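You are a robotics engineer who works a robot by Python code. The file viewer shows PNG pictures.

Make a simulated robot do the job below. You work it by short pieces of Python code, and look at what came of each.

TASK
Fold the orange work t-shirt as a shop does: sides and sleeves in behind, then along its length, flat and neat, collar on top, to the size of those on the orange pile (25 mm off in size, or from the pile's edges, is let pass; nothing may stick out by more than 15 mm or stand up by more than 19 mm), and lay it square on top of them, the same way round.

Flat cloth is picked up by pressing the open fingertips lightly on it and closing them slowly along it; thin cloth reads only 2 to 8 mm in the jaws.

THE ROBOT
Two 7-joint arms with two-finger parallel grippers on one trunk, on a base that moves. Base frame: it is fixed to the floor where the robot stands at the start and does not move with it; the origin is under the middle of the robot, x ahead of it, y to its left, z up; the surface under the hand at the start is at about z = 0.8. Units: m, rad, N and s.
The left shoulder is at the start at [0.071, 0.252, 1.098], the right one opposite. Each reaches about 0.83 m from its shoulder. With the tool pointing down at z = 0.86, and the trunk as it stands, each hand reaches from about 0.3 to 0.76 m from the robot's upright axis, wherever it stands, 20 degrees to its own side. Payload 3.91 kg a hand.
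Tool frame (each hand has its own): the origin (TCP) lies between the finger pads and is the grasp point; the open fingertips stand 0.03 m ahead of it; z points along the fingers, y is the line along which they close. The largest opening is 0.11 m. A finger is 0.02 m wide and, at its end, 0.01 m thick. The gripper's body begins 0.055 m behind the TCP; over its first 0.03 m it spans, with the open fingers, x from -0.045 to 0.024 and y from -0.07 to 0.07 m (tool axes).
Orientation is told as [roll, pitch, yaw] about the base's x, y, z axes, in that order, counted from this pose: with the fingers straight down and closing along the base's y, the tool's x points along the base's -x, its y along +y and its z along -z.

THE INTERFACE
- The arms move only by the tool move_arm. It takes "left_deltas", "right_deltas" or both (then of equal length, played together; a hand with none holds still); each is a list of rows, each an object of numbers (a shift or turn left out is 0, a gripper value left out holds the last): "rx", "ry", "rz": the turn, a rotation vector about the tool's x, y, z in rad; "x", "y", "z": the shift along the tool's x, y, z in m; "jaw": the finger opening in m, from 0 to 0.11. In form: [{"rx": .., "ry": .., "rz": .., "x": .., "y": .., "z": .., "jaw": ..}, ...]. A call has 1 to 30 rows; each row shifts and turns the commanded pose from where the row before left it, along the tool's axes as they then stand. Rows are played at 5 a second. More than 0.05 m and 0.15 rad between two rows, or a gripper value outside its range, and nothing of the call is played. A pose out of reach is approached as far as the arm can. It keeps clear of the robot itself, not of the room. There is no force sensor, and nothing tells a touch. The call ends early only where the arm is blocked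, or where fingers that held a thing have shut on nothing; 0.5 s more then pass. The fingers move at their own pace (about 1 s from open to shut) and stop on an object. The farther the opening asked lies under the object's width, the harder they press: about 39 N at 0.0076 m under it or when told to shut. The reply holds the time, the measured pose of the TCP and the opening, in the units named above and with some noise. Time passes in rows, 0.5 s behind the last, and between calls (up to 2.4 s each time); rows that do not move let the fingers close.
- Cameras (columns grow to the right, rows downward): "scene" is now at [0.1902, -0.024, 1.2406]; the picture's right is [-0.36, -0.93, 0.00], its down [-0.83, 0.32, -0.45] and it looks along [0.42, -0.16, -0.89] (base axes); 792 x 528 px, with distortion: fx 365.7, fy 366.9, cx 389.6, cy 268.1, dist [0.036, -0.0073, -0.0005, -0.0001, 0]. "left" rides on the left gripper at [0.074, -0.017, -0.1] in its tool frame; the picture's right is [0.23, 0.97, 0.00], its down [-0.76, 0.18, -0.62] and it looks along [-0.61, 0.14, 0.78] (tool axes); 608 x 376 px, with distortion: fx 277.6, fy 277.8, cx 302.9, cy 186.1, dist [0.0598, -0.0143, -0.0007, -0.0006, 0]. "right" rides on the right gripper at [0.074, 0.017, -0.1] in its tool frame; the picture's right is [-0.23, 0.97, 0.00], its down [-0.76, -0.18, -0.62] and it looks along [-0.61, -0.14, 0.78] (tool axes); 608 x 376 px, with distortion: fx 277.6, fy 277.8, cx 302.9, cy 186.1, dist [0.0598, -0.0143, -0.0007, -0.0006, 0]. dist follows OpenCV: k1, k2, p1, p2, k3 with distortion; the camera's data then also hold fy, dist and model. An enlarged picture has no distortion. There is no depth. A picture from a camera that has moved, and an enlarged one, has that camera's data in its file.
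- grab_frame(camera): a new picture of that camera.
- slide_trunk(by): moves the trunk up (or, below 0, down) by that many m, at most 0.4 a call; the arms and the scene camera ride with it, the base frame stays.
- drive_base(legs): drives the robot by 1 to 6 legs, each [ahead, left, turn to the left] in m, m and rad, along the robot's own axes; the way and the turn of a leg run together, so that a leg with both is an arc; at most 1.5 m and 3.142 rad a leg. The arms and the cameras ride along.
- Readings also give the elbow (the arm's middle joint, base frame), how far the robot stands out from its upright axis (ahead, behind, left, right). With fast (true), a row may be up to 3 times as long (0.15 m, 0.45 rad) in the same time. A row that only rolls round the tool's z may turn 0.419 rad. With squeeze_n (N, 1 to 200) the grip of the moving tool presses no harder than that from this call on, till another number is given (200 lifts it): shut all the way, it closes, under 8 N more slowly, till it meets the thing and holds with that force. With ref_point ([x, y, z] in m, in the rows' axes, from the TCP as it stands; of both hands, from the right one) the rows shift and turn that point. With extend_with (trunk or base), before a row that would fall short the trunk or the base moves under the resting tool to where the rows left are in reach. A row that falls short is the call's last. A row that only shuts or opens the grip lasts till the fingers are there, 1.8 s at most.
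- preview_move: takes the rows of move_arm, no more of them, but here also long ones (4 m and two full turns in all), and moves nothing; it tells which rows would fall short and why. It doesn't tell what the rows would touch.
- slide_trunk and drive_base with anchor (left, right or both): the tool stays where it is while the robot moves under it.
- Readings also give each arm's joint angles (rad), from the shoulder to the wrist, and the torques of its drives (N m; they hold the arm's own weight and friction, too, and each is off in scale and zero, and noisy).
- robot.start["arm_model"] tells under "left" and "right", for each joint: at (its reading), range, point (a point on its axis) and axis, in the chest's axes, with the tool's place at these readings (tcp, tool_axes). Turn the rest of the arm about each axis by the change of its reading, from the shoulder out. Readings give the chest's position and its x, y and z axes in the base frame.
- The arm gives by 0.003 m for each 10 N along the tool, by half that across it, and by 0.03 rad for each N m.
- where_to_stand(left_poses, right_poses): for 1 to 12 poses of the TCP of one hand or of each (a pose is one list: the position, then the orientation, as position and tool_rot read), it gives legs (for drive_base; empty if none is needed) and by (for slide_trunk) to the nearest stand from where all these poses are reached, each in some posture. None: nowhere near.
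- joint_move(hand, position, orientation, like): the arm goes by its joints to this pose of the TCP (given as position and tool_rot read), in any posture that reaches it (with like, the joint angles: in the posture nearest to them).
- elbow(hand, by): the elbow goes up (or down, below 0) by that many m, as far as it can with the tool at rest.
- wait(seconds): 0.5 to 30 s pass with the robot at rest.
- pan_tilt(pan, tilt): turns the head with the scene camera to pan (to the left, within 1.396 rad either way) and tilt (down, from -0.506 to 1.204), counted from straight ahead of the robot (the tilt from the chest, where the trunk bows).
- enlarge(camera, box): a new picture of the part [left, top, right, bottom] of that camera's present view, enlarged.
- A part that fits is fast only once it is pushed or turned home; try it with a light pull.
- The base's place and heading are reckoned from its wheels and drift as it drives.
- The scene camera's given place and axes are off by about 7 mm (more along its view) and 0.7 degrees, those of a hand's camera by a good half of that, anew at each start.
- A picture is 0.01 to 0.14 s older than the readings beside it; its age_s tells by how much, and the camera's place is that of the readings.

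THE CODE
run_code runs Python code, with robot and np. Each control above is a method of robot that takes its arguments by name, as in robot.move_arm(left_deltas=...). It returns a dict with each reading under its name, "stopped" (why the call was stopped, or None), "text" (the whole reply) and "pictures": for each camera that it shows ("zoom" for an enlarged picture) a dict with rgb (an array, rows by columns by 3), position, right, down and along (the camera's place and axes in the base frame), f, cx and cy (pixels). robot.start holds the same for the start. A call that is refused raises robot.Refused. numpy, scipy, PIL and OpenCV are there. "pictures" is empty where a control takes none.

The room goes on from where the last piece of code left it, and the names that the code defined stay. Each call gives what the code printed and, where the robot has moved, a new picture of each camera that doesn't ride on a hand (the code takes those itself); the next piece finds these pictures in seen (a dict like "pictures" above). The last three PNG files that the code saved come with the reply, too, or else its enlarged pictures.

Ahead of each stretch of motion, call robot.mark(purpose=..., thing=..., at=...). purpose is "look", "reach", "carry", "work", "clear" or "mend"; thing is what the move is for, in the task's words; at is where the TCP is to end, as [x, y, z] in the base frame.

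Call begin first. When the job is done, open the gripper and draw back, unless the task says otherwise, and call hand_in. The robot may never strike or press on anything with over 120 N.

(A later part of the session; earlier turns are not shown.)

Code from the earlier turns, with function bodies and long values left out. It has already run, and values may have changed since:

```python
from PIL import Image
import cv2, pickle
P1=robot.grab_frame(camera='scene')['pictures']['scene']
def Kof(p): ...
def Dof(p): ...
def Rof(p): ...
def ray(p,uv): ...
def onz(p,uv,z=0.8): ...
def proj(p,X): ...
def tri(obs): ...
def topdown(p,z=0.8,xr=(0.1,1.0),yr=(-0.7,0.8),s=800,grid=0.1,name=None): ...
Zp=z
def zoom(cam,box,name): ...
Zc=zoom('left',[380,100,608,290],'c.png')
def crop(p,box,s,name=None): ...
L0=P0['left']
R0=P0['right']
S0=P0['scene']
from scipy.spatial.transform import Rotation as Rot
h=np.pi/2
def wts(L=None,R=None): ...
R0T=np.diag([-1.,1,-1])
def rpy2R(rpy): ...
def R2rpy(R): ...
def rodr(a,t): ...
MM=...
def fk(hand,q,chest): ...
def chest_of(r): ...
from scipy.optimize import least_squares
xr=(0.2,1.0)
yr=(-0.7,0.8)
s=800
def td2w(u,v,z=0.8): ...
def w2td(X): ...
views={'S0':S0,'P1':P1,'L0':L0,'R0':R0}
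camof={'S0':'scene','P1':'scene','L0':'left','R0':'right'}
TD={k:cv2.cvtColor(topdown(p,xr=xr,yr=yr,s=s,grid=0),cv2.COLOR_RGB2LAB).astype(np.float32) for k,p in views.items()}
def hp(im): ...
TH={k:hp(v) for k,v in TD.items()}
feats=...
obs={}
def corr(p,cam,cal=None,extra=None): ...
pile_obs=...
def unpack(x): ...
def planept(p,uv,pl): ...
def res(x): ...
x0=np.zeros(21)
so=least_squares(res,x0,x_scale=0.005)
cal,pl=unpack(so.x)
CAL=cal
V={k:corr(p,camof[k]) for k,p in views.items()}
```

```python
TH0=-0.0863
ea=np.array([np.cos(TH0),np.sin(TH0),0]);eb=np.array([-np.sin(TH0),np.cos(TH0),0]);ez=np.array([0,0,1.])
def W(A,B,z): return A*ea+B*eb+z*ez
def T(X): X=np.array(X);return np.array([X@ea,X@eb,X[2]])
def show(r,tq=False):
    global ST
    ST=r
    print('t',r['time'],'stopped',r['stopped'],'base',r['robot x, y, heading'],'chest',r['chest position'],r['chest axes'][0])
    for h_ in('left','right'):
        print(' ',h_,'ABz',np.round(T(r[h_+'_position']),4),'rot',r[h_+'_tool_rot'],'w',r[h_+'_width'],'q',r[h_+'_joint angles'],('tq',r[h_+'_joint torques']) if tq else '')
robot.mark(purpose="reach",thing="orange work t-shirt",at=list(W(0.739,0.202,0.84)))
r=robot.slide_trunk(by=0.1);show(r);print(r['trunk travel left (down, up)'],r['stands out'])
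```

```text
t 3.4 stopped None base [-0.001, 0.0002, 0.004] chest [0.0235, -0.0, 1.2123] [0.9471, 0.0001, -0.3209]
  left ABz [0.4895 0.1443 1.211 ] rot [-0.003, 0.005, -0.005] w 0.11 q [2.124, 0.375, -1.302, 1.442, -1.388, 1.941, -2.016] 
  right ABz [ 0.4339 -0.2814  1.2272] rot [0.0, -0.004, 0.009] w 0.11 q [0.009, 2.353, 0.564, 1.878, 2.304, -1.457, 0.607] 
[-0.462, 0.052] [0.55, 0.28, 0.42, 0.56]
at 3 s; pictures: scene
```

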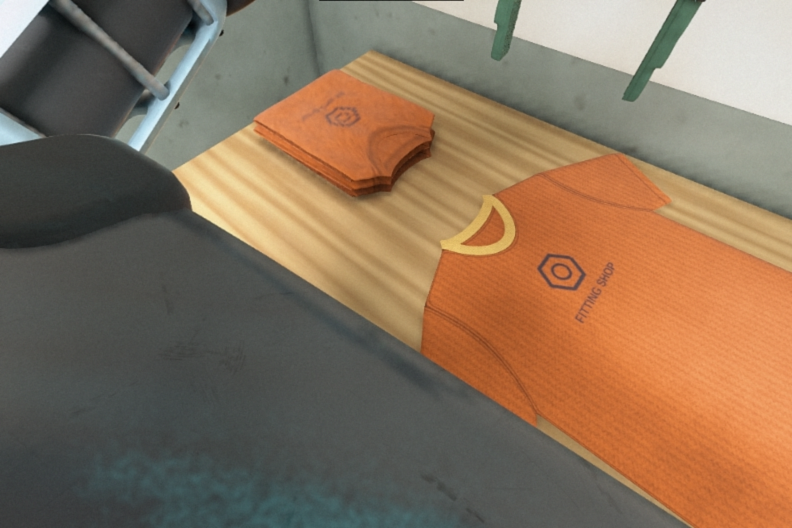

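```python
PR=robot.grab_frame(camera='scene')['pictures']['scene']
def Rz(t): return Rot.from_rotvec([0,0,t]).as_matrix()
def toolR(yaw=0,fw=0,lf=0,th=None):
    # yaw about vertical (table frame), then fingers lean ahead by fw and to the left by lf
    th=TH0 if th is None else th
    return Rz(th)@Rot.from_rotvec([lf,0,0]).as_matrix()@Rot.from_rotvec([0,-fw,0]).as_matrix()@Rz(yaw)@R0T
def relpose(A,B,ztip,yaw,fw,bA,bB,lf=0):
    R=toolR(yaw,fw,lf,th=0);p=np.array([A-bA,B-bB,ztip])-0.03*R[:,2]
    return [float(v) for v in list(p)+list(R2rpy(R))]
def okhere(hand,pose):
    r=robot.where_to_stand(**{hand+'_poses':[pose]});return 'ok' if (r['legs']==[] and r['by']==0) else f"{r['legs']},{r['by']}"
for bA in (0.12,0.2):
    print('base',bA)
    for A,z,fw in [(0.739,0.81,0),(0.85,1.37,1.0),(0.6,1.08,0.7),(0.45,0.93,0.6),(0.35,0.82,0.6),(0.35,0.82,0.3),(0.35,0.82,0.0)]:
        print((A,z,fw),'L+',okhere('left',relpose(A,0.202,z,h,fw,bA,-0.11)),'L-',okhere('left',relpose(A,0.202,z,-h,fw,bA,-0.11)),'R+',okhere('right',relpose(A,-0.42,z,h,fw,bA,-0.11)))
```

```text
base 0.12
(0.739, 0.81, 0) L+ [[0.075, 0.0, 0.0]],-0.1 L- [[0.075, 0.0, 0.0]],-0.1 R+ [[0.075, 0.0, 0.0]],-0.1
(0.85, 1.37, 1.0) L+ [[0.075, 0.0, 0.0]],0.0 L- [[0.075, 0.0, 0.0]],0.0 R+ [[0.075, 0.0, 0.0]],0.0
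(0.6, 1.08, 0.7) L+ ok L- ok R+ ok
(0.45, 0.93, 0.6) L+ [[-0.075, 0.0, 0.0]],0.0 L- [[-0.075, 0.0, 0.0]],0.0 R+ [[-0.075, 0.0, 0.0]],0.0
(0.35, 0.82, 0.6) L+ [[-0.075, -0.075, 0.0]],0.0 L- [[-0.075, -0.075, 0.0]],0.0 R+ [[-0.15, 0.0, 0.0]],0.0
(0.35, 0.82, 0.3) L+ [[-0.075, 0.0, 0.0]],0.0 L- [[-0.075, 0.0, 0.0]],0.0 R+ [[-0.075, 0.0, 0.0]],0.0
(0.35, 0.82, 0.0) L+ ok L- ok R+ ok
base 0.2
(0.739, 0.81, 0) L+ [],-0.1 L- [],-0.1 R+ [],-0.1
(0.85, 1.37, 1.0) L+ ok L- ok R+ ok
(0.6, 1.08, 0.7) L+ [[0.0, -0.075, 0.0]],0.0 L- [[0.0, -0.075, 0.0]],0.0 R+ [[-0.075, 0.0, 0.0]],0.0
(0.45, 0.93, 0.6) L+ [[-0.15, 0.0, 0.0]],0.0 L- [[-0.15, 0.0, 0.0]],0.0 R+ [[-0.15, 0.0, 0.0]],0.0
(0.35, 0.82, 0.6) L+ [[0.075, -0.075, 0.0]],0.0 L- [[0.075, -0.075, 0.0]],0.0 R+ [[0.075, 0.075, 0.0]],0.0
(0.35, 0.82, 0.3) L+ [[-0.15, 0.0, 0.0]],0.0 L- [[-0.15, 0.0, 0.0]],0.0 R+ [[-0.15, 0.0, 0.0]],0.0
(0.35, 0.82, 0.0) L+ [[-0.075, 0.0, 0.0]],0.0 L- [[-0.075, 0.0, 0.0]],0.0 R+ [[-0.15, 0.0, 0.0]],0.0
at 3 s; pictures: scene
```

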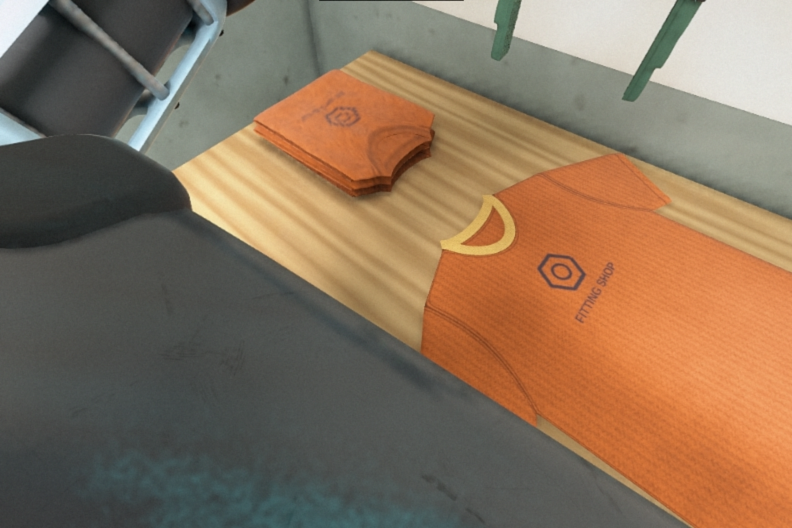

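```python
from scipy.spatial.transform import Slerp
def cur(hand,r=None):
    r=r or ST; return np.array(r[hand+'_position']),rpy2R(r[hand+'_tool_rot'])
def rows_from(start,poses,jaws=None):
    p,R=start;out=[]
    for i,(q,Q) in enumerate(poses):
        d=R.T@(q-p);w=Rot.from_matrix(R.T@Q).as_rotvec()
        row=dict(x=float(d[0]),y=float(d[1]),z=float(d[2]),rx=float(w[0]),ry=float(w[1]),rz=float(w[2]))
        if jaws is not None and jaws[i] is not None: row['jaw']=float(jaws[i])
        out.append(row);p,R=q,Q
    return out
def tp(A,B,z,yaw=0,fw=0,lf=0):
    R=toolR(yaw,fw,lf);return W(A,B,z)-0.03*R[:,2],R
def shifted(pose,bA,bB,bth=TH0):
    # pose as it would stand to the robot from a planned stand, told from the present stand
    bx,by,bh=ST['robot x, y, heading'];p,R=pose;M=Rz(bh)@Rz(bth).T
    return M@(p-W(bA,bB,0))+np.array([bx,by,0]),M@R
def prev(hand,poses,stand=None):
    if stand is not None: poses=[shifted(p,*stand) for p in poses]
    try:
        r=robot.preview_move(**{hand+'_deltas':rows_from(cur(hand),poses)});return r['text']
    except robot.Refused as e: return 'refused '+str(e)
for bA in (0.13,0.18):
  for hand,B,yaw in(('left',0.202,h),('left',0.202,-h),('right',-0.42,h)):
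    ps=[tp(0.739,B,0.9,yaw),tp(0.739,B,0.805,yaw),tp(0.78,B,1.1,yaw,0.5),tp(0.85,B,1.37,yaw,1.1),tp(0.6,B,1.08,yaw,0.7),tp(0.45,B,0.93,yaw,0.5),tp(0.35,B,0.82,yaw,0.3)]
    print(bA,hand,yaw,prev(hand,ps,(bA,-0.11)))
```

```text
0.13 left 1.5707963267948966 left hand would fall short: row 6, 7 (row 6: joint 4 at its end (1 is at the shoulder); short by 0.144 m and 0.14 rad; the last pose is in reach with the trunk moved by 0.05 m; with extend_with the robot looks for a place from which the rows are in reach)
0.13 left -1.5707963267948966 left hand would fall short: row 1, 2, 3, 4, 5, 6, 7 (row 1: joint 7 at its end (1 is at the shoulder); short by 0.194 m and 0.82 rad; the last pose is in reach with the trunk moved by 0.05 m; with extend_with the robot looks for a place from which the rows are in reach)
0.13 right 1.5707963267948966 right hand would fall short: row 2, 3, 6, 7 (row 2: joint 1, 2 at its end (1 is at the shoulder); short by 0.09 m and 0.0 rad; the last pose is in reach with the trunk moved by 0.05 m; with extend_with the robot looks for a place from which the rows are in reach)
0.18 left 1.5707963267948966 left hand would fall short: row 5, 6, 7 (row 5: joint 4 at its end (1 is at the shoulder); short by 0.02 m and 0.017 rad; the last pose is in reach with the trunk moved by 0.05 m; with extend_with the robot looks for a place from which the rows are in reach)
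0.18 left -1.5707963267948966 left hand would fall short: row 1, 2, 3, 4, 5, 6, 7 (row 1: joint 7 at its end (1 is at the shoulder); short by 0.176 m and 0.768 rad; the last pose is in reach with the trunk moved by 0.05 m; with extend_with the robot looks for a place from which the rows are in reach)
0.18 right 1.5707963267948966 right hand would fall short: row 5, 6, 7 (row 5: joint 4 at its end (1 is at the shoulder); short by 0.017 m and 0.017 rad; the last pose is in reach with the trunk moved by 0.05 m; with extend_with the robot looks for a place from which the rows are in reach)
at 3 s; pictures: scene
```

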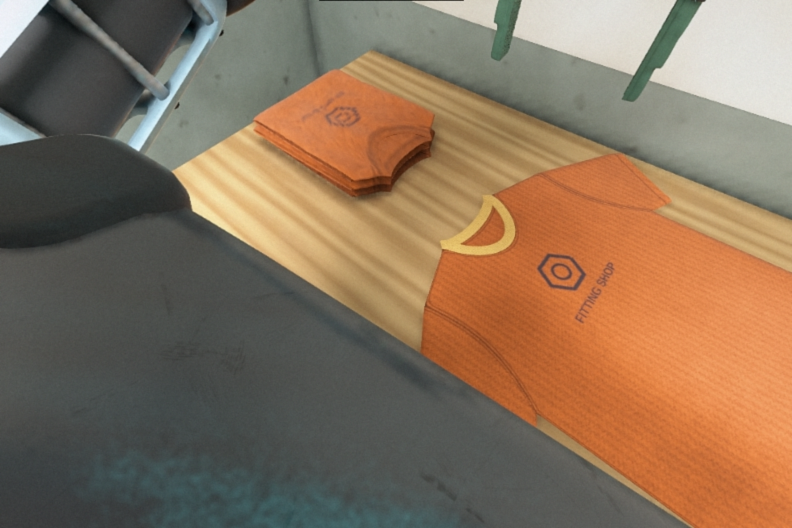

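```python
def chest_at(bA,bB,bth=TH0,r=None):
    r=r or ST;bx,by,bh=r['robot x, y, heading'];cp,cR=chest_of(r);M=Rz(bth)@Rz(bh).T
    return M@(cp-np.array([bx,by,0]))+W(bA,bB,0),M@cR
def ik(hand,pose,q0,chest,it=60,ns=0.0):
    q=np.array(q0,float);rg=MM[hand]['rng'];mid=rg.mean(1);hw=(rg[:,1]-rg[:,0])/2
    for _ in range(it):
        p,R,J,pts=fk(hand,q,chest)
        e=np.r_[pose[0]-p,0.3*Rot.from_matrix(pose[1]@R.T).as_rotvec()];J=J.copy();J[3:]*=0.3
        Ji=J.T@np.linalg.inv(J@J.T+1e-4*np.eye(6));dq=Ji@e
        if ns: dq+=(np.eye(7)-Ji@J)@(-ns*((q-mid)/hw)**5)
        n=np.abs(dq).max();dq*=min(1,0.3/max(n,1e-9))
        q=np.clip(q+dq,rg[:,0],rg[:,1])
        if not ns and np.linalg.norm(e)<1e-4:break
    p,R,J,pts=fk(hand,q,chest)
    err=np.linalg.norm(np.r_[pose[0]-p,0.3*Rot.from_matrix(pose[1]@R.T).as_rotvec()])
    return q,err,np.minimum(q-rg[:,0],rg[:,1]-q),pts
def interp(p0,p1,n):
    sl=Slerp([0,1],Rot.from_matrix([p0[1],p1[1]]));return [(p0[0]+(p1[0]-p0[0])*t,sl(t).as_matrix()) for t in np.arange(1,n+1)/n]
def simpath(hand,q,keys):
    # keys: list of (pose, stand)
    worst=9;werr=0;qs=[]
    ch=chest_at(0,0,0)
    rel=[]
    for (p,R),(bA,bB,*bt) in keys:
        M=Rz(bt[0] if bt else TH0).T;rel.append((M@(p-W(bA,bB,0)),M@R))
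    for a,b in zip(rel[:-1],rel[1:]):
        for ps in interp(a,b,5):
            q,err,mg,pts=ik(hand,ps,q,ch,it=6,ns=0.08);worst=min(worst,mg.min());werr=max(werr,err)
        qs.append(q)
    return worst,werr,qs
rng=np.random.default_rng(0)
for hand,B,yaw in(('left',0.202,h),('left',0.202,-h),('right',-0.42,h),('right',-0.42,-h)):
    s1=(0.16,-0.11);s2=(0.04,-0.11)
    keys=[(tp(0.739,B,0.9,yaw),s1),(tp(0.739,B,0.805,yaw),s1),(tp(0.8,B,1.1,yaw,0.5),s1),(tp(0.88,B,1.37,yaw,1.0),s1),(tp(0.70,B,1.12,yaw,0.7),s1),(tp(0.58,B,1.12,yaw,0.7),s2),(tp(0.45,B,0.93,yaw,0.6),s2),(tp(0.36,B,0.82,yaw,0.55),s2)]
    out=[];rg=MM[hand]['rng']
    for k in range(30):
        q0=rng.uniform(rg[:,0],rg[:,1]) if k else ST[hand+'_joint angles']
        q,err,mg,pts=ik(hand,keys[0][0],q0,chest_at(*s1),it=80,ns=0.05)
        if err<1e-3 and not any(np.abs(q-o[2]).max()<0.5 for o in out):
            w,e,qs=simpath(hand,q,keys);out.append((w,e,q,T(pts[3]),qs,k))
    print(hand,yaw)
    for o in sorted(out,key=lambda o:-o[0]):print('  ',o[5],round(o[0],2),round(o[1],4),np.round(o[2],2),'elbow',np.round(o[3],2),'end',np.round(o[4][-1],2))
```

```text
left 1.5707963267948966
   0 0.0 0.0464 [ 1.75  0.74 -1.59  1.31 -1.65  1.43 -0.99] elbow [0.47 0.34 1.17] end [ 1.07  1.39 -1.64  2.5  -2.86  1.11 -0.05]
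   2 0.0 0.046 [ 1.28  0.57 -0.72  1.31 -2.21  1.84 -1.15] elbow [0.45 0.3  1.06] end [ 1.05  1.39 -1.61  2.5  -2.86  1.11 -0.05]
   6 0.0 0.077 [-0.98  2.54  0.79  1.31 -1.14  1.05 -1.06] elbow [0.49 0.31 1.26] end [-1.12  1.94  0.45  2.51 -2.86  1.09  0.31]
   10 0.0 0.1474 [ 1.35 -0.38  0.88  1.31  2.2   1.83 -2.23] elbow [0.49 0.04 1.06] end [ 0.07 -0.4   0.53  2.51  2.86  1.63 -2.24]
   19 0.0 0.0038 [ 1.82  0.74 -1.72  1.31  1.57 -1.37  2.15] elbow [0.47 0.34 1.18] end [ 0.71  1.38 -1.26  2.49  0.16 -1.12  3.  ]
left -1.5707963267948966
   1 0.0 0.0393 [ 1.53  0.71 -1.22  1.31 -1.86  1.6   2.12] elbow [0.46 0.34 1.12] end [ 0.74  1.38 -1.29  2.5  -2.86  1.12  3.  ]
   8 0.0 0.0005 [ 1.89  0.72 -1.83  1.31  1.64 -1.31 -0.99] elbow [0.47 0.34 1.2 ] end [ 1.07  1.39 -1.64  2.49  0.14 -1.11 -0.05]
   14 0.0 0.1507 [ 1.33 -0.36  0.82  1.31  2.25  1.86  0.94] elbow [0.48 0.04 1.05] end [ 0.09 -0.4   0.54  2.51  2.86  1.63  0.87]
   17 0.0 0.0339 [-1.01  2.52  0.86  1.31  1.94 -1.09 -1.05] elbow [0.49 0.32 1.25] end [-1.01  2.07  0.28  2.49  0.01 -1.07  0.48]
   25 0.0 0.0005 [ 1.36  0.63 -0.89  1.31  1.06 -1.76 -1.09] elbow [0.46 0.32 1.08] end [ 1.    1.39 -1.57  2.49  0.15 -1.11 -0.06]
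right 1.5707963267948966
   17 0.0 0.0 [ 1.23  0.49 -0.59  1.3   0.8  -1.9  -1.21] elbow [ 0.45 -0.51  1.04] end [ 0.96  1.37 -1.52  2.49  0.16 -1.12 -0.08]
   13 0.0 0.0 [ 1.54  0.7  -1.23  1.3   1.28 -1.6  -1.02] elbow [ 0.46 -0.56  1.12] end [ 1.04  1.37 -1.6   2.49  0.15 -1.12 -0.06]
   19 0.0 0.0 [ 1.83  0.72 -1.73  1.3   1.58 -1.36 -0.99] elbow [ 0.47 -0.56  1.18] end [ 1.08  1.37 -1.64  2.49  0.15 -1.12 -0.06]
   0 0.0 0.0418 [-1.02  2.53  0.89  1.3   1.93 -1.1  -1.04] elbow [ 0.48 -0.54  1.25] end [-1.02  2.1   0.3   2.49  0.01 -1.08  0.49]
   5 0.0 0.0378 [ 1.57  0.7  -1.28  1.3  -1.83  1.57  2.12] elbow [ 0.46 -0.56  1.13] end [ 0.74  1.36 -1.27  2.49 -2.86  1.13  3.  ]
   11 0.0 0.0377 [ 1.99  0.68 -2.    1.3  -1.39  1.23  2.14] elbow [ 0.48 -0.55  1.22] end [ 0.77  1.37 -1.3   2.49 -2.86  1.13  3.  ]
   12 0.0 0.0804 [-0.98  2.56  0.8   1.3  -1.14  1.05  2.08] elbow [ 0.49 -0.53  1.26] end [-1.15  1.86  0.69  2.5  -2.86  1.09  3.  ]
   29 0.0 0.0659 [ 1.34 -0.38  0.84  1.3  -0.91 -1.85 -2.2 ] elbow [ 0.48 -0.26  1.05] end [-0.14  0.04  0.22  2.49  0.21 -1.49 -1.68]
right -1.5707963267948966
   20 0.0 0.0001 [ 1.83  0.72 -1.72  1.3   1.57 -1.37  2.15] elbow [ 0.47 -0.56  1.18] end [ 0.7   1.36 -1.24  2.49  0.17 -1.13  3.  ]
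   21 0.0 0.0001 [ 1.43  0.66 -1.03  1.3   1.15 -1.69  2.08] elbow [ 0.46 -0.55  1.09] end [ 0.58  1.35 -1.11  2.49  0.18 -1.14  2.96]
   0 0.0 0.1288 [-1.01  2.54  0.86  1.3   1.95 -1.09  2.09] elbow [ 0.48 -0.53  1.25] end [-1.15  1.88  0.68  2.51  0.1  -1.14  3.  ]
   1 0.0 0.075 [-0.98  2.56  0.8   1.3  -1.14  1.05 -1.06] elbow [ 0.49 -0.53  1.26] end [-1.12  1.97  0.45  2.5  -2.86  1.09  0.33]
   2 0.0 0.0441 [ 1.96  0.69 -1.95  1.3  -1.43  1.25 -1.  ] elbow [ 0.48 -0.55  1.21] end [ 1.08  1.37 -1.64  2.49 -2.86  1.12 -0.05]
   8 0.0 0.2924 [ 2.12 -0.39  2.27  1.3   1.16  1.06 -2.3 ] elbow [ 0.52 -0.26  1.26] end [ 0.31 -0.4   0.76  2.51  2.86  1.69 -2.52]
   14 0.0 0.0493 [ 1.2  -0.22  0.51  1.3  -0.58 -1.99  1.11] elbow [ 0.47 -0.31  1.02] end [-0.12 -0.05  0.26  2.49  0.2  -1.51  1.37]
   17 0.0 0.1427 [ 1.36 -0.39  0.88  1.3   2.19  1.82 -2.22] elbow [ 0.48 -0.26  1.06] end [ 0.06 -0.4   0.5   2.51  2.86  1.62 -2.23]
   25 0.0 0.0438 [ 1.52  0.69 -1.2   1.3  -1.88  1.61 -1.03] elbow [ 0.46 -0.55  1.12] end [ 1.07  1.37 -1.63  2.49 -2.86  1.12 -0.06]
at 3 s; pictures: none, as the robot has not moved
```

```python
def leg_to(bA,bB,bth=TH0):
    bx,by,bh=ST['robot x, y, heading'];d=Rz(bh).T@(W(bA,bB,0)-np.array([bx,by,0]));t=bth-bh
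    if abs(t)<1e-4:return [float(d[0]),float(d[1]),0.0]
    Vm=np.array([[np.sin(t),-(1-np.cos(t))],[1-np.cos(t),np.sin(t)]])/t;v=np.linalg.solve(Vm,d[:2]);return [float(v[0]),float(v[1]),float(t)]
print(PR['position'],PR['along'])
robot.mark(purpose="reach",thing="orange work t-shirt",at=list(W(0.739,0.202,0.84)))
r=robot.drive_base(legs=[leg_to(0.16,-0.11)]);show(r)
r=robot.pan_tilt(pan=0.0,tilt=1.0);show(r)
def snap(cam,name=None):
    p=robot.grab_frame(camera=cam)['pictures'][cam]
    if name:Image.fromarray(p['rgb']).save(name)
    return p
S2=snap('scene');L2=snap('left','l.png');R2=snap('right','r.png');print(S2['position'],S2['along'])
def tdT(p,z=0.808,Ar=(0.2,1.0),Br=(-0.6,0.4),s=1000,grid=0.05,name=None):
    M=Rz(TH0).T;q=dict(p)
    for k in('position','right','down','along'):q[k]=M@np.array(p[k])
    return topdown(q,z=z,xr=Ar,yr=Br,s=s,grid=grid,name=name)
tdT(corr(S2,'scene'),z=0.813,name='a.png')
```

```text
[0.1363 0.0419 1.3645] [ 0.4457  0.3063 -0.8412]
t 5.7 stopped None base [0.1522, -0.1253, -0.089] chest [0.1724, -0.1285, 1.2125] [0.9435, -0.0865, -0.3198]
  left ABz [ 0.6596 -0.0138  1.213 ] rot [-0.004, 0.002, -0.096] w 0.11 q [2.126, 0.375, -1.302, 1.443, -1.388, 1.941, -2.014] 
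  right ABz [ 0.5649 -0.4321  1.2285] rot [0.0, -0.007, -0.084] w 0.11 q [0.012, 2.351, 0.564, 1.881, 2.304, -1.456, 0.609] 
t 7.1 stopped None base [0.1523, -0.1254, -0.089] chest [0.1729, -0.129, 1.2125] [0.9434, -0.0864, -0.3202]
  left ABz [ 0.6603 -0.0142  1.2131] rot [-0.004, 0.002, -0.096] w 0.11 q [2.126, 0.375, -1.302, 1.443, -1.388, 1.941, -2.014] 
  right ABz [ 0.5654 -0.4327  1.2283] rot [0.0, -0.007, -0.084] w 0.11 q [0.012, 2.351, 0.564, 1.881, 2.304, -1.456, 0.609] 
[ 0.2982 -0.1405  1.3646] [ 0.5389 -0.05   -0.8409]
at 7 s; pictures: scene, l.png, r.png, a.png
```

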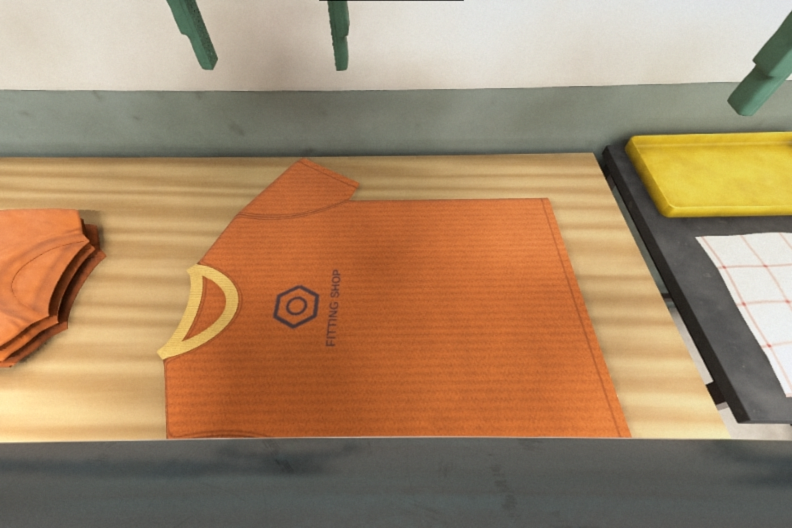

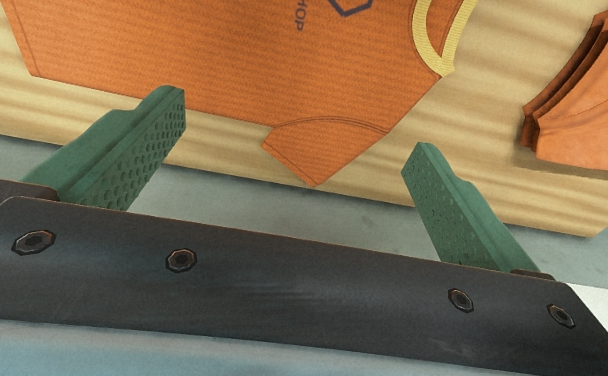

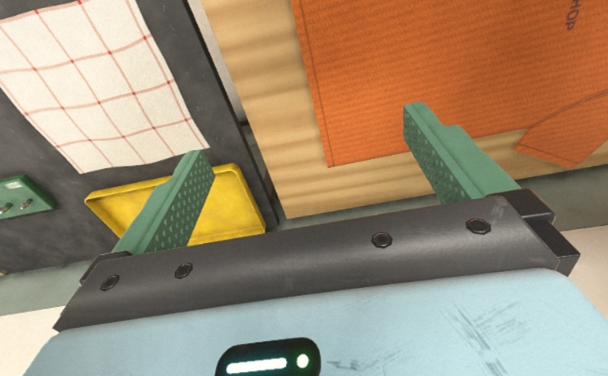

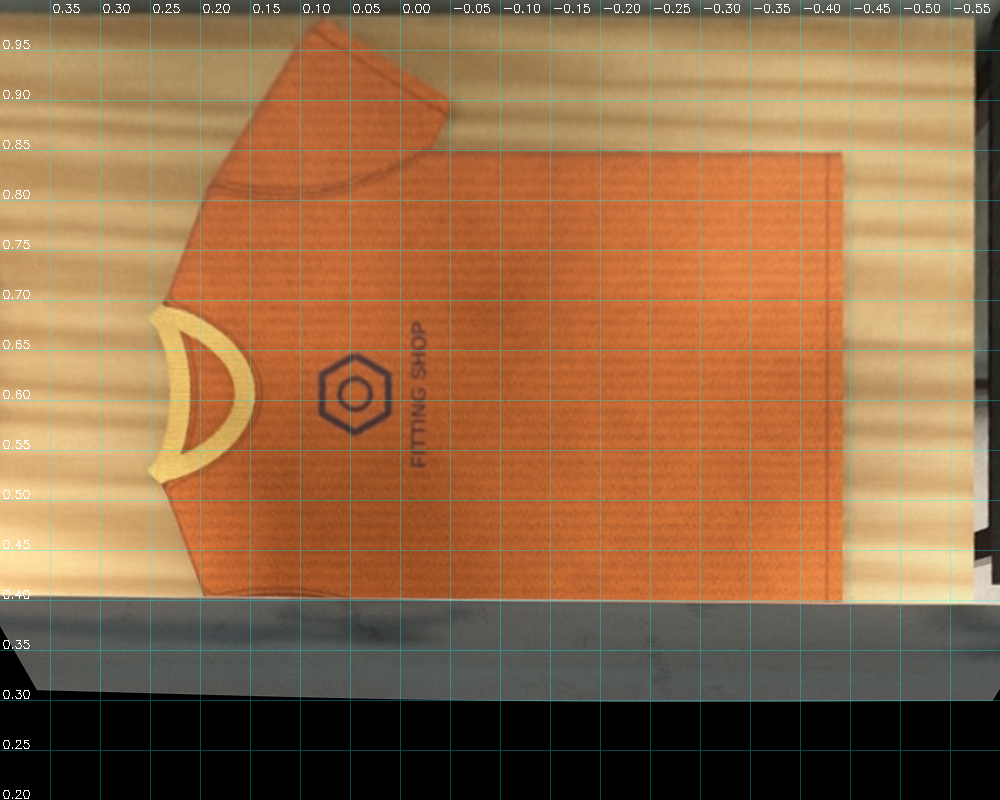

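```python
def jm(hand,pose,like):
    r=robot.joint_move(hand=hand,position=[float(v) for v in pose[0]],orientation=[float(v) for v in R2rpy(pose[1])],like=[float(v) for v in like]);show(r);return r
qlike=[1.7,0.72,-1.5,1.3,1.45,-1.45,-1.0]
robot.mark(purpose="reach",thing="orange work t-shirt, shoulder at the far fold line",at=list(tp(0.744,0.196,0.81,-h)[0]))
r=jm('left',tp(0.744,0.196,0.90,-h),qlike)
robot.mark(purpose="reach",thing="orange work t-shirt, hem at the far fold line",at=list(tp(0.744,-0.426,0.81,h)[0]))
r=jm('right',tp(0.744,-0.426,0.90,h),qlike)
S3=snap('scene');L3=snap('left','l.png');R3=snap('right','r.png')
```

```text
t 12.9 stopped None base [0.1523, -0.1254, -0.089] chest [0.1733, -0.129, 1.2119] [0.9431, -0.0863, -0.3212]
  left ABz [0.744  0.1962 0.93  ] rot [0.002, -0.002, -1.658] w 0.11 q [1.682, 0.719, -1.47, 1.278, 1.428, -1.482, -1.011] 
  right ABz [ 0.5653 -0.4327  1.2284] rot [0.0, -0.007, -0.084] w 0.11 q [0.016, 2.351, 0.564, 1.881, 2.304, -1.457, 0.609] 
t 17.5 stopped None base [0.1523, -0.1254, -0.089] chest [0.1728, -0.129, 1.2127] [0.9438, -0.0864, -0.319]
  left ABz [0.7442 0.1962 0.9298] rot [0.002, -0.002, -1.659] w 0.11 q [1.679, 0.719, -1.471, 1.276, 1.428, -1.48, -1.012] 
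  right ABz [ 0.744 -0.426  0.93 ] rot [0.0, 0.0, 1.485] w 0.11 q [1.667, 0.703, -1.445, 1.257, 1.412, -1.494, -1.028]
at 18 s; pictures: scene, l.png, r.png
```

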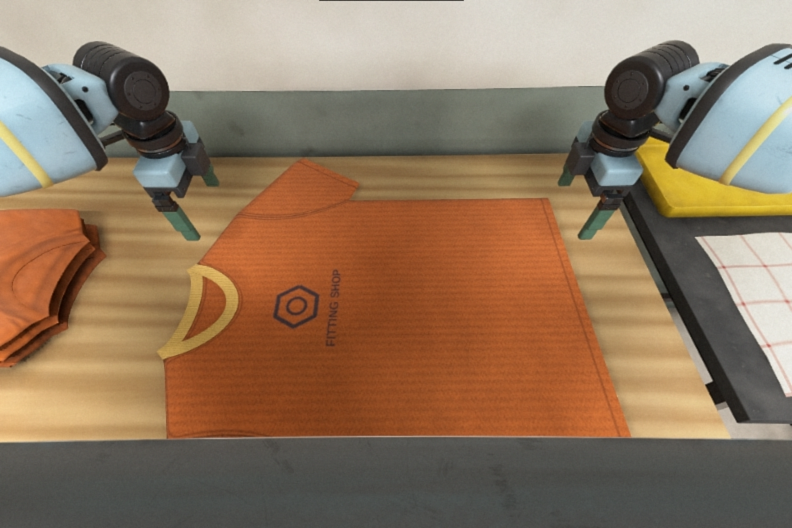

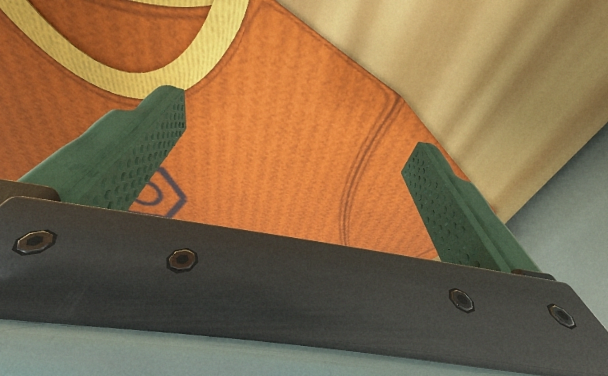

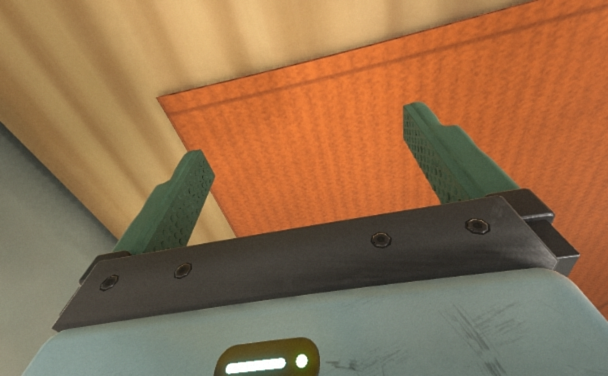

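```python
def marktips(p,hand,im=None,r=None,s=1,off=(0,0)):
    P,R=cur(hand,r);w=(r or ST)[hand+'_width']/2
    return proj(p,[P+R@np.array([x,y,0.03]) for y in(-w,w) for x in(-.01,.01)])
ims=[]
for p,hand in((L3,'left'),(R3,'right')):
    print(hand,np.round(marktips(p,hand),1).tolist(),np.round(marktips(corr(p,hand),hand),1).tolist())
a=tdT(corr(L3,'left'),z=0.81,Ar=(0.6,0.9),Br=(0.0,0.3),s=2000);b=tdT(corr(R3,'right'),z=0.81,Ar=(0.6,0.9),Br=(-0.55,-0.25),s=2000)
Image.fromarray(np.hstack([a[:599],b[:599]])).save('a.png')
c=Image.new('RGB',(1200,600))
for i,(p,box) in enumerate([(L3,(150,75,210,135)),(L3,(385,130,445,190)),(R3,(170,135,230,195)),(R3,(385,90,445,150))]): c.paste(crop(p,box,5),(i*300,0))
c.crop((0,0,1200,300)).save('b.png')
print('hem corner',[T(tri([(corr(R3,'right'),(157.5,97)),(corr(S2,'scene'),(549.5,198)),(corr(R2,'right'),(328.5,167.5))])[0])])
for hand,B,yaw in(('left',0.196,-h),('right',-0.426,h)):
    ps=[tp(0.744,B,0.805,yaw),tp(0.8,B,1.1,yaw,0.5),tp(0.88,B,1.37,yaw,1.0),tp(0.72,B,1.12,yaw,0.7)]
    ps+=[shifted(p,0.02,-0.11) for p in [tp(0.58,B,1.1,yaw,0.7),tp(0.45,B,0.93,yaw,0.6),tp(0.36,B,0.82,yaw,0.55),tp(0.33,B,0.87,yaw,0.4)]]
    print(prev(hand,ps))
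```

```text
left [[198.3, 139.0], [198.1, 102.4], [393.9, 177.5], [410.1, 148.2]] [[185.0, 131.1], [183.0, 91.5], [392.7, 172.4], [409.9, 141.1]]
right [[213.1, 180.2], [197.0, 151.2], [408.4, 142.6], [408.9, 106.6]] [[209.8, 183.0], [193.9, 154.8], [399.9, 146.0], [399.6, 111.4]]
hem corner [array([ 0.85163096, -0.44188927,  0.81220495])]
left hand would fall short: row 8 (row 8: joint 4 at its end (1 is at the shoulder); short by 0.034 m and 0.07 rad; the last pose is in reach with the trunk moved by 0.05 m; with extend_with the robot looks for a place from which the rows are in reach)
right hand would fall short: row 8 (row 8: joint 4 at its end (1 is at the shoulder); short by 0.03 m and 0.07 rad; the last pose is in reach with the trunk moved by 0.05 m; with extend_with the robot looks for a place from which the rows are in reach)
at 18 s; pictures: scene, a.png, b.png
```

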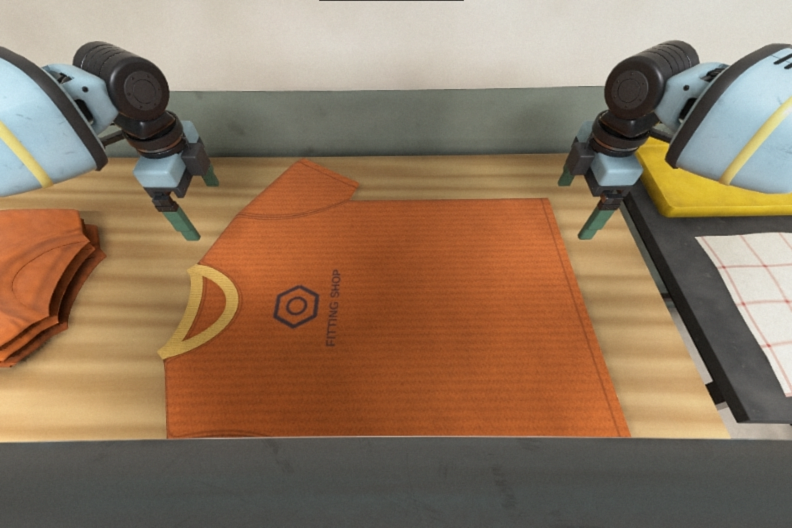

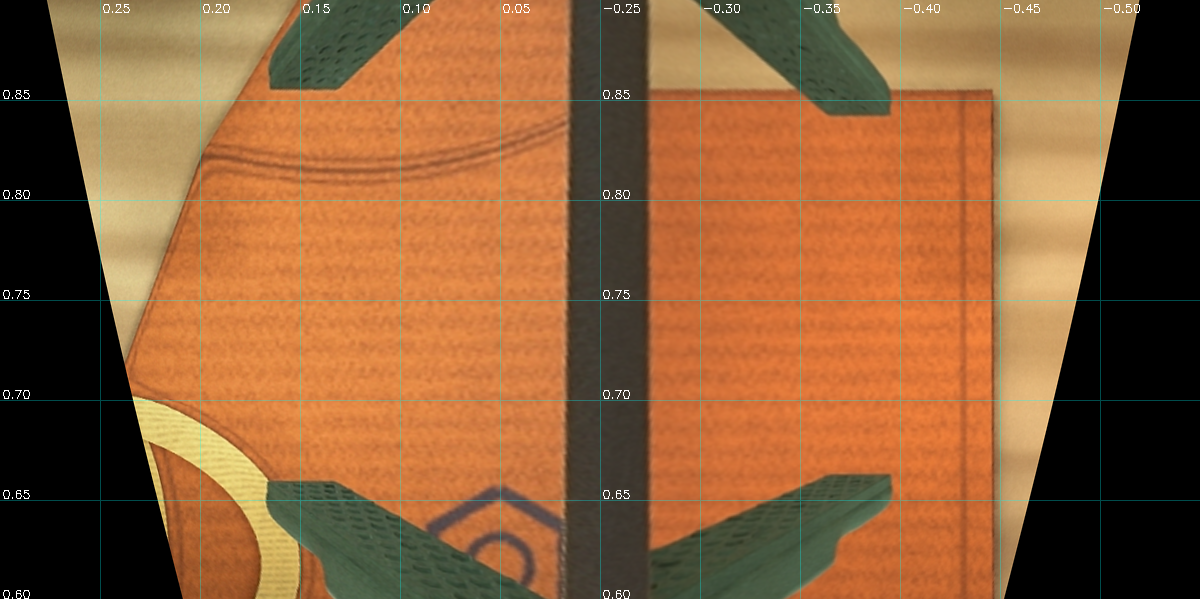

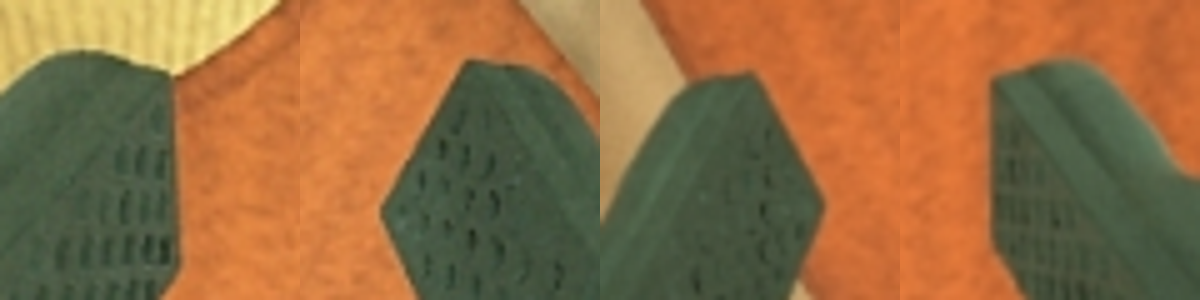

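```python
tipobs={'left':[(186.2,128.4),(184.4,89.6),(401,172),(418.4,142)],'right':[(215,176.4),(200.4,149.2),(403.8,138.6),(403.6,105.6)]}
ST3=ST
views2={'S2':S2,'L2':L2,'R2':R2,'L3':L3,'R3':R3,'PR':PR};camof.update(S2='scene',L2='left',R2='right',L3='left',R3='right',PR='scene')
allv={**views,**views2}
Ar=(0.2,1.05);Br=(-0.6,0.4);s_=1000
TH2={k:hp(cv2.cvtColor(tdT(corr(allv[k],camof[k]),z=0.812,Ar=Ar,Br=Br,s=s_,grid=0),cv2.COLOR_RGB2LAB).astype(np.float32)) for k in ['S0','P1','L0','R0','S2','L2','R2','L3','R3','PR']}
feats2={'collarN':((0.525,0.245),['S0','P1','L0','PR']),'collarF':((0.69,0.243),['S0','P1','L0','L2','PR']),'collarV':((0.606,0.155),['S0','P1','L0','PR']),'logo':((0.606,0.045),['S0','P1','L0','R0','PR']),
'textN':((0.55,-0.018),['S0','P1','L0','R0','PR']),'textF':((0.665,-0.018),['S0','P1','L2','R2','PR']),'shF':((0.81,0.19),['S0','P1','L0','L2','L3','PR']),'pitF':((0.85,-0.03),['S0','P1','L0','L2','R2','PR']),
'cuffF':((0.895,-0.045),['S0','P1','L2','R2','PR']),'hemF':((0.845,-0.438),['S0','L2','R2','R3']),'ring':((0.685,0.205),['S0','P1','L0','L2','L3'])}
obs2={}
for n,(ab,vs) in feats2.items():
    u=int(round((Br[1]-ab[1])*s_));v=int(round((Ar[1]-ab[0])*s_));r=18 if n!='logo' else 36;m=18
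    Tm=TH2['S2'][v-r:v+r+1,u-r:u+r+1];f=lambda uu,vv:W(Ar[1]-vv/s_,Br[1]-uu/s_,0.812)
    o=[('S2',proj(corr(S2,'scene'),f(u,v))[0])]
    for k in vs:
        c=cv2.matchTemplate(TH2[k][v-r-m:v+r+m+1,u-r-m:u+r+m+1],Tm,cv2.TM_CCOEFF_NORMED);j,i=np.unravel_index(c.argmax(),c.shape)
        if 0<j<c.shape[0]-1 and 0<i<c.shape[1]-1 and c.max()>0.8:
            di=0.5*(c[j,i-1]-c[j,i+1])/(c[j,i-1]-2*c[j,i]+c[j,i+1]);dj=0.5*(c[j-1,i]-c[j+1,i])/(c[j-1,i]-2*c[j,i]+c[j+1,i])
            o.append((k,proj(corr(allv[k],camof[k]),f(u-m+i+di,v-m+j+dj))[0]))
    obs2[n]=o;print(n,[k for k,_ in o])
nuis=['L0','R0','L2','R2','L3','R3']
def build(x):
    cal={'scene':x[0:6],'left':x[6:12],'right':x[12:18]};pl=x[18:21];dr=x[21:24];fg=x[24:27];nu=x[27:].reshape(-1,6)
    Vv={}
    for k,p in allv.items():
        kk='L0' if k=='Zc' else k
        q=corr(p,camof[k],cal,nu[nuis.index(kk)] if kk in nuis else None)
        if k in('S0','P1','L0','R0','Zp','Zc','PR'):
            M=Rz(dr[2]);q['position']=M@q['position']+np.array([dr[0],dr[1],0])
            for a in('right','down','along'):q[a]=M@q[a]
        Vv[k]=q
    return cal,pl,dr,fg,nu,Vv
def res2(x):
    cal,pl,dr,fg,nu,Vv=build(x);r=[]
    for n,o in obs2.items():
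        Xs=np.array([planept(Vv[k],uv,pl) for k,uv in o]);r+=list(((Xs-Xs.mean(0))[:,:2]/0.0008).ravel())
    for n,(a,b) in pile_obs.items():
        X,e=tri([(Vv['Zp'],a),(Vv['Zc'],b)]);r+=list((proj(Vv['Zp'],X)[0]-a)/2.5)+list((proj(Vv['Zc'],X)[0]-b)/2)
    for hand,p in(('left',L3),('right',R3)):
        P,R=cur(hand,ST3);uv=proj(corr(p,hand,cal),[P+R@np.array([sx*(0.01+fg[0]),sy*(0.055+fg[1]),0.03+fg[2]]) for sy in(-1,1) for sx in(-1,1)])
        r+=list(((uv-np.array(tipobs[hand])+0.4)/0.7).ravel())
    r+=list(cal['scene']/[.004,.004,.008,.008,.008,.008])
    for c in('left','right'):r+=list(cal[c]/[.003,.003,.007,.006,.006,.006])
    r+=[(pl[0]-0.803)/0.015,pl[1]/0.003,pl[2]/0.003]+list(dr/[.004,.004,.005])+list(fg/[.001,.0007,.001])+list((nu/[.002,.002,.002,.004,.004,.004]).ravel())
    return np.array(r)
x0=np.zeros(27+36);x0[18]=0.81
so=least_squares(res2,x0,x_scale=0.005,loss='soft_l1');cal,pl,dr,fg,nu,Vv=build(so.x);CAL=cal
print(so.cost*2,len(so.fun),{k:np.round(v,4) for k,v in cal.items()},pl,dr,fg,np.round(nu,4),sep='\n')
for n,o in obs2.items():print(n,np.round(T(np.mean([planept(Vv[k],uv,pl) for k,uv in o],0)),4))
for n,(a,b) in pile_obs.items(): X,e=tri([(Vv['Zp'],a),(Vv['Zc'],b)]);print(n,np.round(T(X),3))
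a=tdT(corr(L3,'left'),z=pl[0],Ar=(0.6,0.9),Br=(0.0,0.3),s=2000);b=tdT(corr(R3,'right'),z=pl[0],Ar=(0.6,0.9),Br=(-0.55,-0.25),s=2000)
Image.fromarray(np.hstack([a[:599],b[:599]])).save('a.png')
```

```text
collarN ['S2', 'S0', 'P1', 'L0', 'PR']
collarF ['S2', 'S0', 'P1', 'L0', 'L2', 'PR']
collarV ['S2', 'S0', 'P1', 'L0', 'PR']
logo ['S2', 'S0', 'P1', 'L0', 'R0', 'PR']
textN ['S2', 'S0', 'P1', 'L0', 'R0', 'PR']
textF ['S2', 'S0', 'P1', 'L2', 'R2', 'PR']
shF ['S2', 'S0', 'P1', 'L0', 'L2', 'L3', 'PR']
pitF ['S2', 'S0', 'P1', 'L0', 'L2', 'R2', 'PR']
cuffF ['S2', 'S0', 'P1', 'L2', 'R2', 'PR']
hemF ['S2', 'S0', 'L2', 'R2', 'R3']
ring ['S2', 'S0', 'P1', 'L0', 'L2', 'L3']
73.27156308644065
241
{'scene': array([ 0.0004, -0.0036,  0.0014,  0.015 , -0.0065,  0.004 ]), 'left': array([ 0.0011,  0.0004,  0.012 , -0.0138, -0.0009, -0.0022]), 'right': array([ 0.0007,  0.0033, -0.006 ,  0.0051, -0.0008,  0.0046])}
[ 8.05789661e-01 -3.05144977e-04  1.51259023e-03]
[ 0.00064104 -0.00224401 -0.00039182]
[-0.00053079  0.00030355  0.00013703]
[[ 0.0036  0.0004  0.0003 -0.0021  0.0007 -0.0024]
 [ 0.     -0.0003 -0.      0.0006 -0.0003 -0.0001]
 [ 0.0033  0.0017 -0.0021 -0.0019  0.0021  0.0008]
 [-0.0008 -0.0004 -0.0006  0.0027 -0.002   0.0038]
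 [ 0.0001 -0.0037 -0.0001  0.0013 -0.0014  0.0048]
 [ 0.0037 -0.0006  0.0007  0.0003  0.0023  0.0008]]
collarN [0.5261 0.249  0.8061]
collarF [0.6927 0.2482 0.806 ]
collarV [0.6086 0.1588 0.8059]
logo [0.6095 0.048  0.8058]
textN [ 0.5536 -0.0159  0.8057]
textF [ 0.6696 -0.0151  0.8057]
shF [0.8144 0.1959 0.8059]
pitF [ 0.8566 -0.0262  0.8056]
cuffF [ 0.9022 -0.0411  0.8055]
hemF [ 0.8548 -0.4386  0.805 ]
ring [0.6879 0.2085 0.806 ]
tns [0.513 0.457 0.855]
mns [0.51  0.458 0.834]
bns [0.509 0.461 0.813]
tcn [0.58  0.42  0.842]
mcn [0.575 0.416 0.824]
bcn [0.575 0.417 0.802]
tcf [0.727 0.425 0.841]
bcf [0.723 0.418 0.8  ]
at 18 s; pictures: a.png
```

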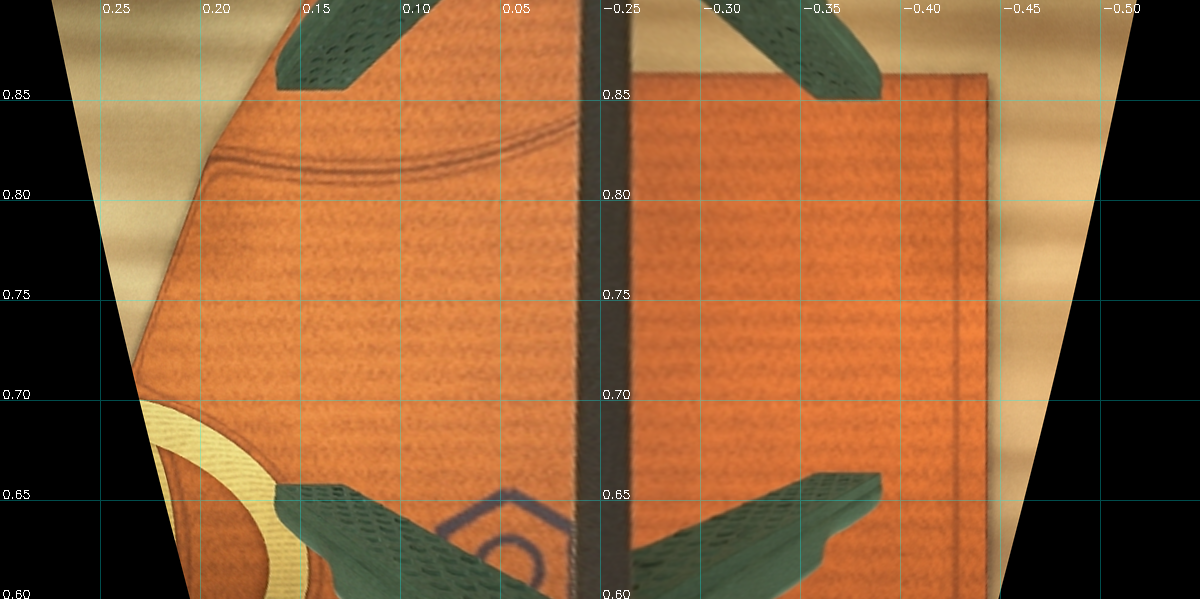

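```python
CMD={}
def sync():
    for h_ in('left','right'):CMD[h_]=cur(h_)
def play(L=None,R=None,jl=None,jr=None,quiet=False,**kw):
    global ST
    n=len(L or R)
    for a in range(0,n,30):
        args=dict(kw)
        for h_,ps,j in(('left',L,jl),('right',R,jr)):
            if ps:
                jj=None if j is None else (list(j) if np.ndim(j) else [j]*n)[a:a+30]
                args[h_+'_deltas']=rows_from(CMD[h_],ps[a:a+30],jj)
        r=robot.move_arm(**args);ST=r
        for h_,ps in(('left',L),('right',R)):
            if ps:CMD[h_]=ps[a:a+30][-1]
        if r['stopped'] or 'short' in r['text']:
            print(r['text']);sync();return r
    if not quiet:show(r)
    return r
def ease(n,a=0.3,b=0.3):
    t=(np.arange(n)+0.5)/n;v=np.minimum(1,np.minimum(t/a if a else 1,(1-t)/b if b else 1))*np.ones(n);v=0.2+0.8*v;return np.cumsum(v)/v.sum()
from scipy.interpolate import PchipInterpolator
def curve(keys,n,ts=None,a=0.25,b=0.25):
    K=np.array([list(k)+[0]*(6-len(k)) for k in keys],float)
    if ts is None:
        d=np.linalg.norm(np.diff(K[:,:3],axis=0),axis=1)+0.2*np.linalg.norm(np.diff(K[:,3:],axis=0),axis=1)+1e-6;ts=np.r_[0,np.cumsum(d)]/d.sum()
    return PchipInterpolator(ts,K)(ease(n,a,b))
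def poses(K): return [tp(*k) for k in K]
def tipT(hand,r=None):
    p,R=cur(hand,r);return T(p+0.03*R[:,2])
def force(hand,r,r0):
    p,R,J,_=fk(hand,r[hand+'_joint angles'],chest_of(r));dt=np.array(r[hand+'_joint torques'])-np.array(r0[hand+'_joint torques'])
    return T(np.linalg.lstsq(J[:3].T,-dt,rcond=None)[0])
sync()
GL=[0.754,0.200];GR=[0.755,-0.429]
robot.mark(purpose="reach",thing="orange work t-shirt, far fold line",at=list(tp(*GL,0.803,-h)[0]))
n=7
r0=play(poses(curve([[0.744,0.196,0.9,-h],[*GL,0.84,-h],[*GL,0.812,-h]],n,b=0.6)),poses(curve([[0.744,-0.426,0.9,h],[*GR,0.84,h],[*GR,0.812,h]],n,b=0.6)),0.06,0.06)
def touch(G,z0,r0,step=0.003,zmin=0.79,lag=0.0011):
    # G: hand -> [A,B,yaw,fw,lf]; lowers each hand till its fingertips lag behind
    z={k:z0[k] for k in G};e0={k:tipT(k,r0)[2]-z0[k] for k in G};act=set(G)
    while act:
        for k in act:z[k]-=step
        ps={k:[tp(G[k][0],G[k][1],z[k],*G[k][2:])] for k in act}
        r=play(ps.get('left'),ps.get('right'),quiet=True)
        for k in list(act):
            e=tipT(k)[2]-z[k]-e0[k];F=force(k,r,r0);print(k,round(z[k],4),'at',np.round(tipT(k),4),'lag',round(e,4),'F',np.round(F,1))
            if e>lag or F[2]>4.5 or z[k]<zmin or r['stopped']:act.discard(k)
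    return z
zt=touch({'left':GL+[-h],'right':GR+[h]},{'left':0.812,'right':0.812},r0)
L4=snap('left','l.png');R4=snap('right','r.png')
```

```text
t 19.4 stopped None base [0.1523, -0.1254, -0.089] chest [0.1728, -0.129, 1.2127] [0.9438, -0.0864, -0.3189]
  left ABz [0.7537 0.1999 0.8418] rot [0.002, -0.002, -1.656] w 0.0602 q [1.541, 0.627, -1.477, 1.079, 1.37, -1.332, -1.103] 
  right ABz [ 0.7552 -0.4294  0.8422] rot [0.002, -0.002, 1.483] w 0.0602 q [1.534, 0.602, -1.45, 1.044, 1.358, -1.349, -1.129] 
left 0.809 at [0.7535 0.1999 0.8094] lag 0.0006 F [-2.8 -0.3  1.5]
right 0.809 at [ 0.7552 -0.4297  0.8086] lag -0.0006 F [ 1.2 -0.1 -2.2]
left 0.806 at [0.753  0.1998 0.806 ] lag 0.0002 F [-1.9 -0.1  1.5]
right 0.806 at [ 0.7551 -0.4298  0.8074] lag 0.0012 F [ 1.  -0.4  1.5]
left 0.803 at [0.7536 0.1997 0.803 ] lag 0.0002 F [-1.9 -0.   1.2]
left 0.8 at [0.7532 0.1997 0.801 ] lag 0.0012 F [-1.3 -0.1  2.4]
at 22 s; pictures: scene, l.png, r.png
```

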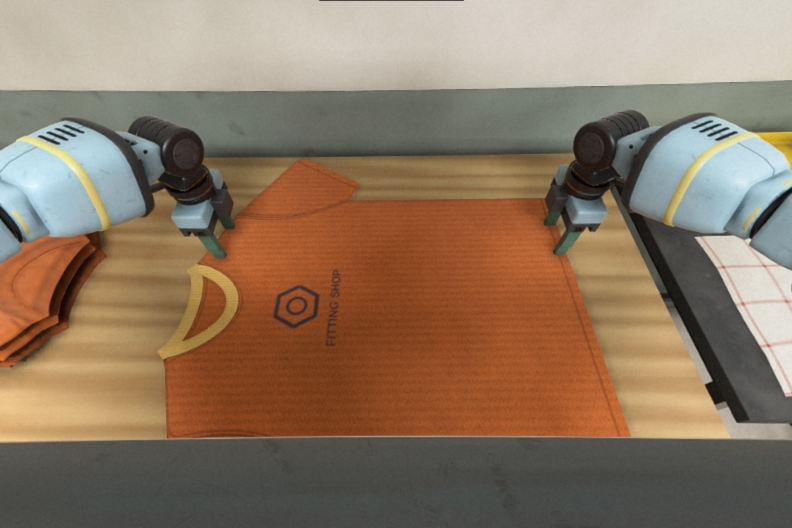

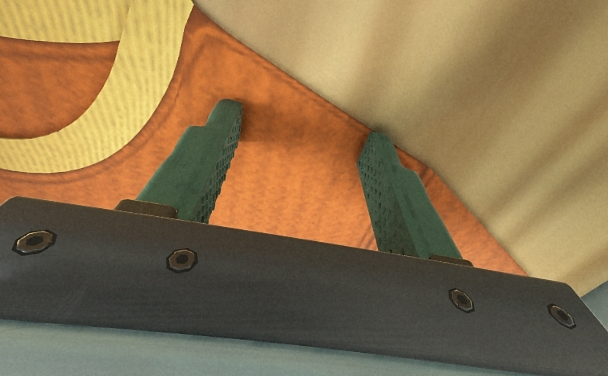

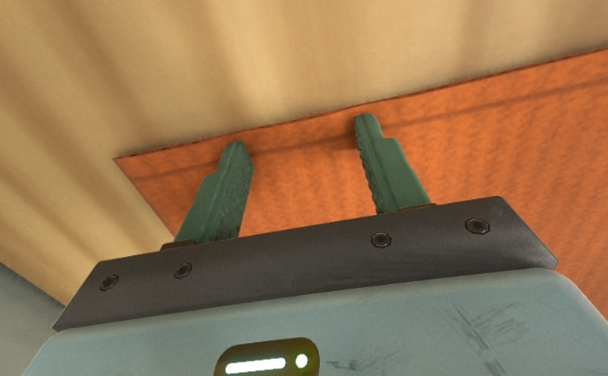

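```python
zl,zr=0.798,0.804
r=play([tp(*GL,zl,-h)],[tp(*GR,zr,h)],quiet=True)
for k,z in(('left',zl),('right',zr)):print(k,z,np.round(tipT(k),4),np.round(force(k,r,r0),1),r[k+'_tool_rot'])
a=zoom('left',[200,60,440,210],'a.png');b=zoom('right',[190,70,430,220],'b.png')
```

```text
left 0.798 [0.7533 0.1997 0.8007] [-1.3 -0.   5.4] [0.002, -0.002, -1.656]
right 0.804 [ 0.7552 -0.4299  0.8071] [-0.4 -1.2  6.7] [0.0, 0.0, 1.484]
at 22 s; pictures: scene, a.png, b.png
```

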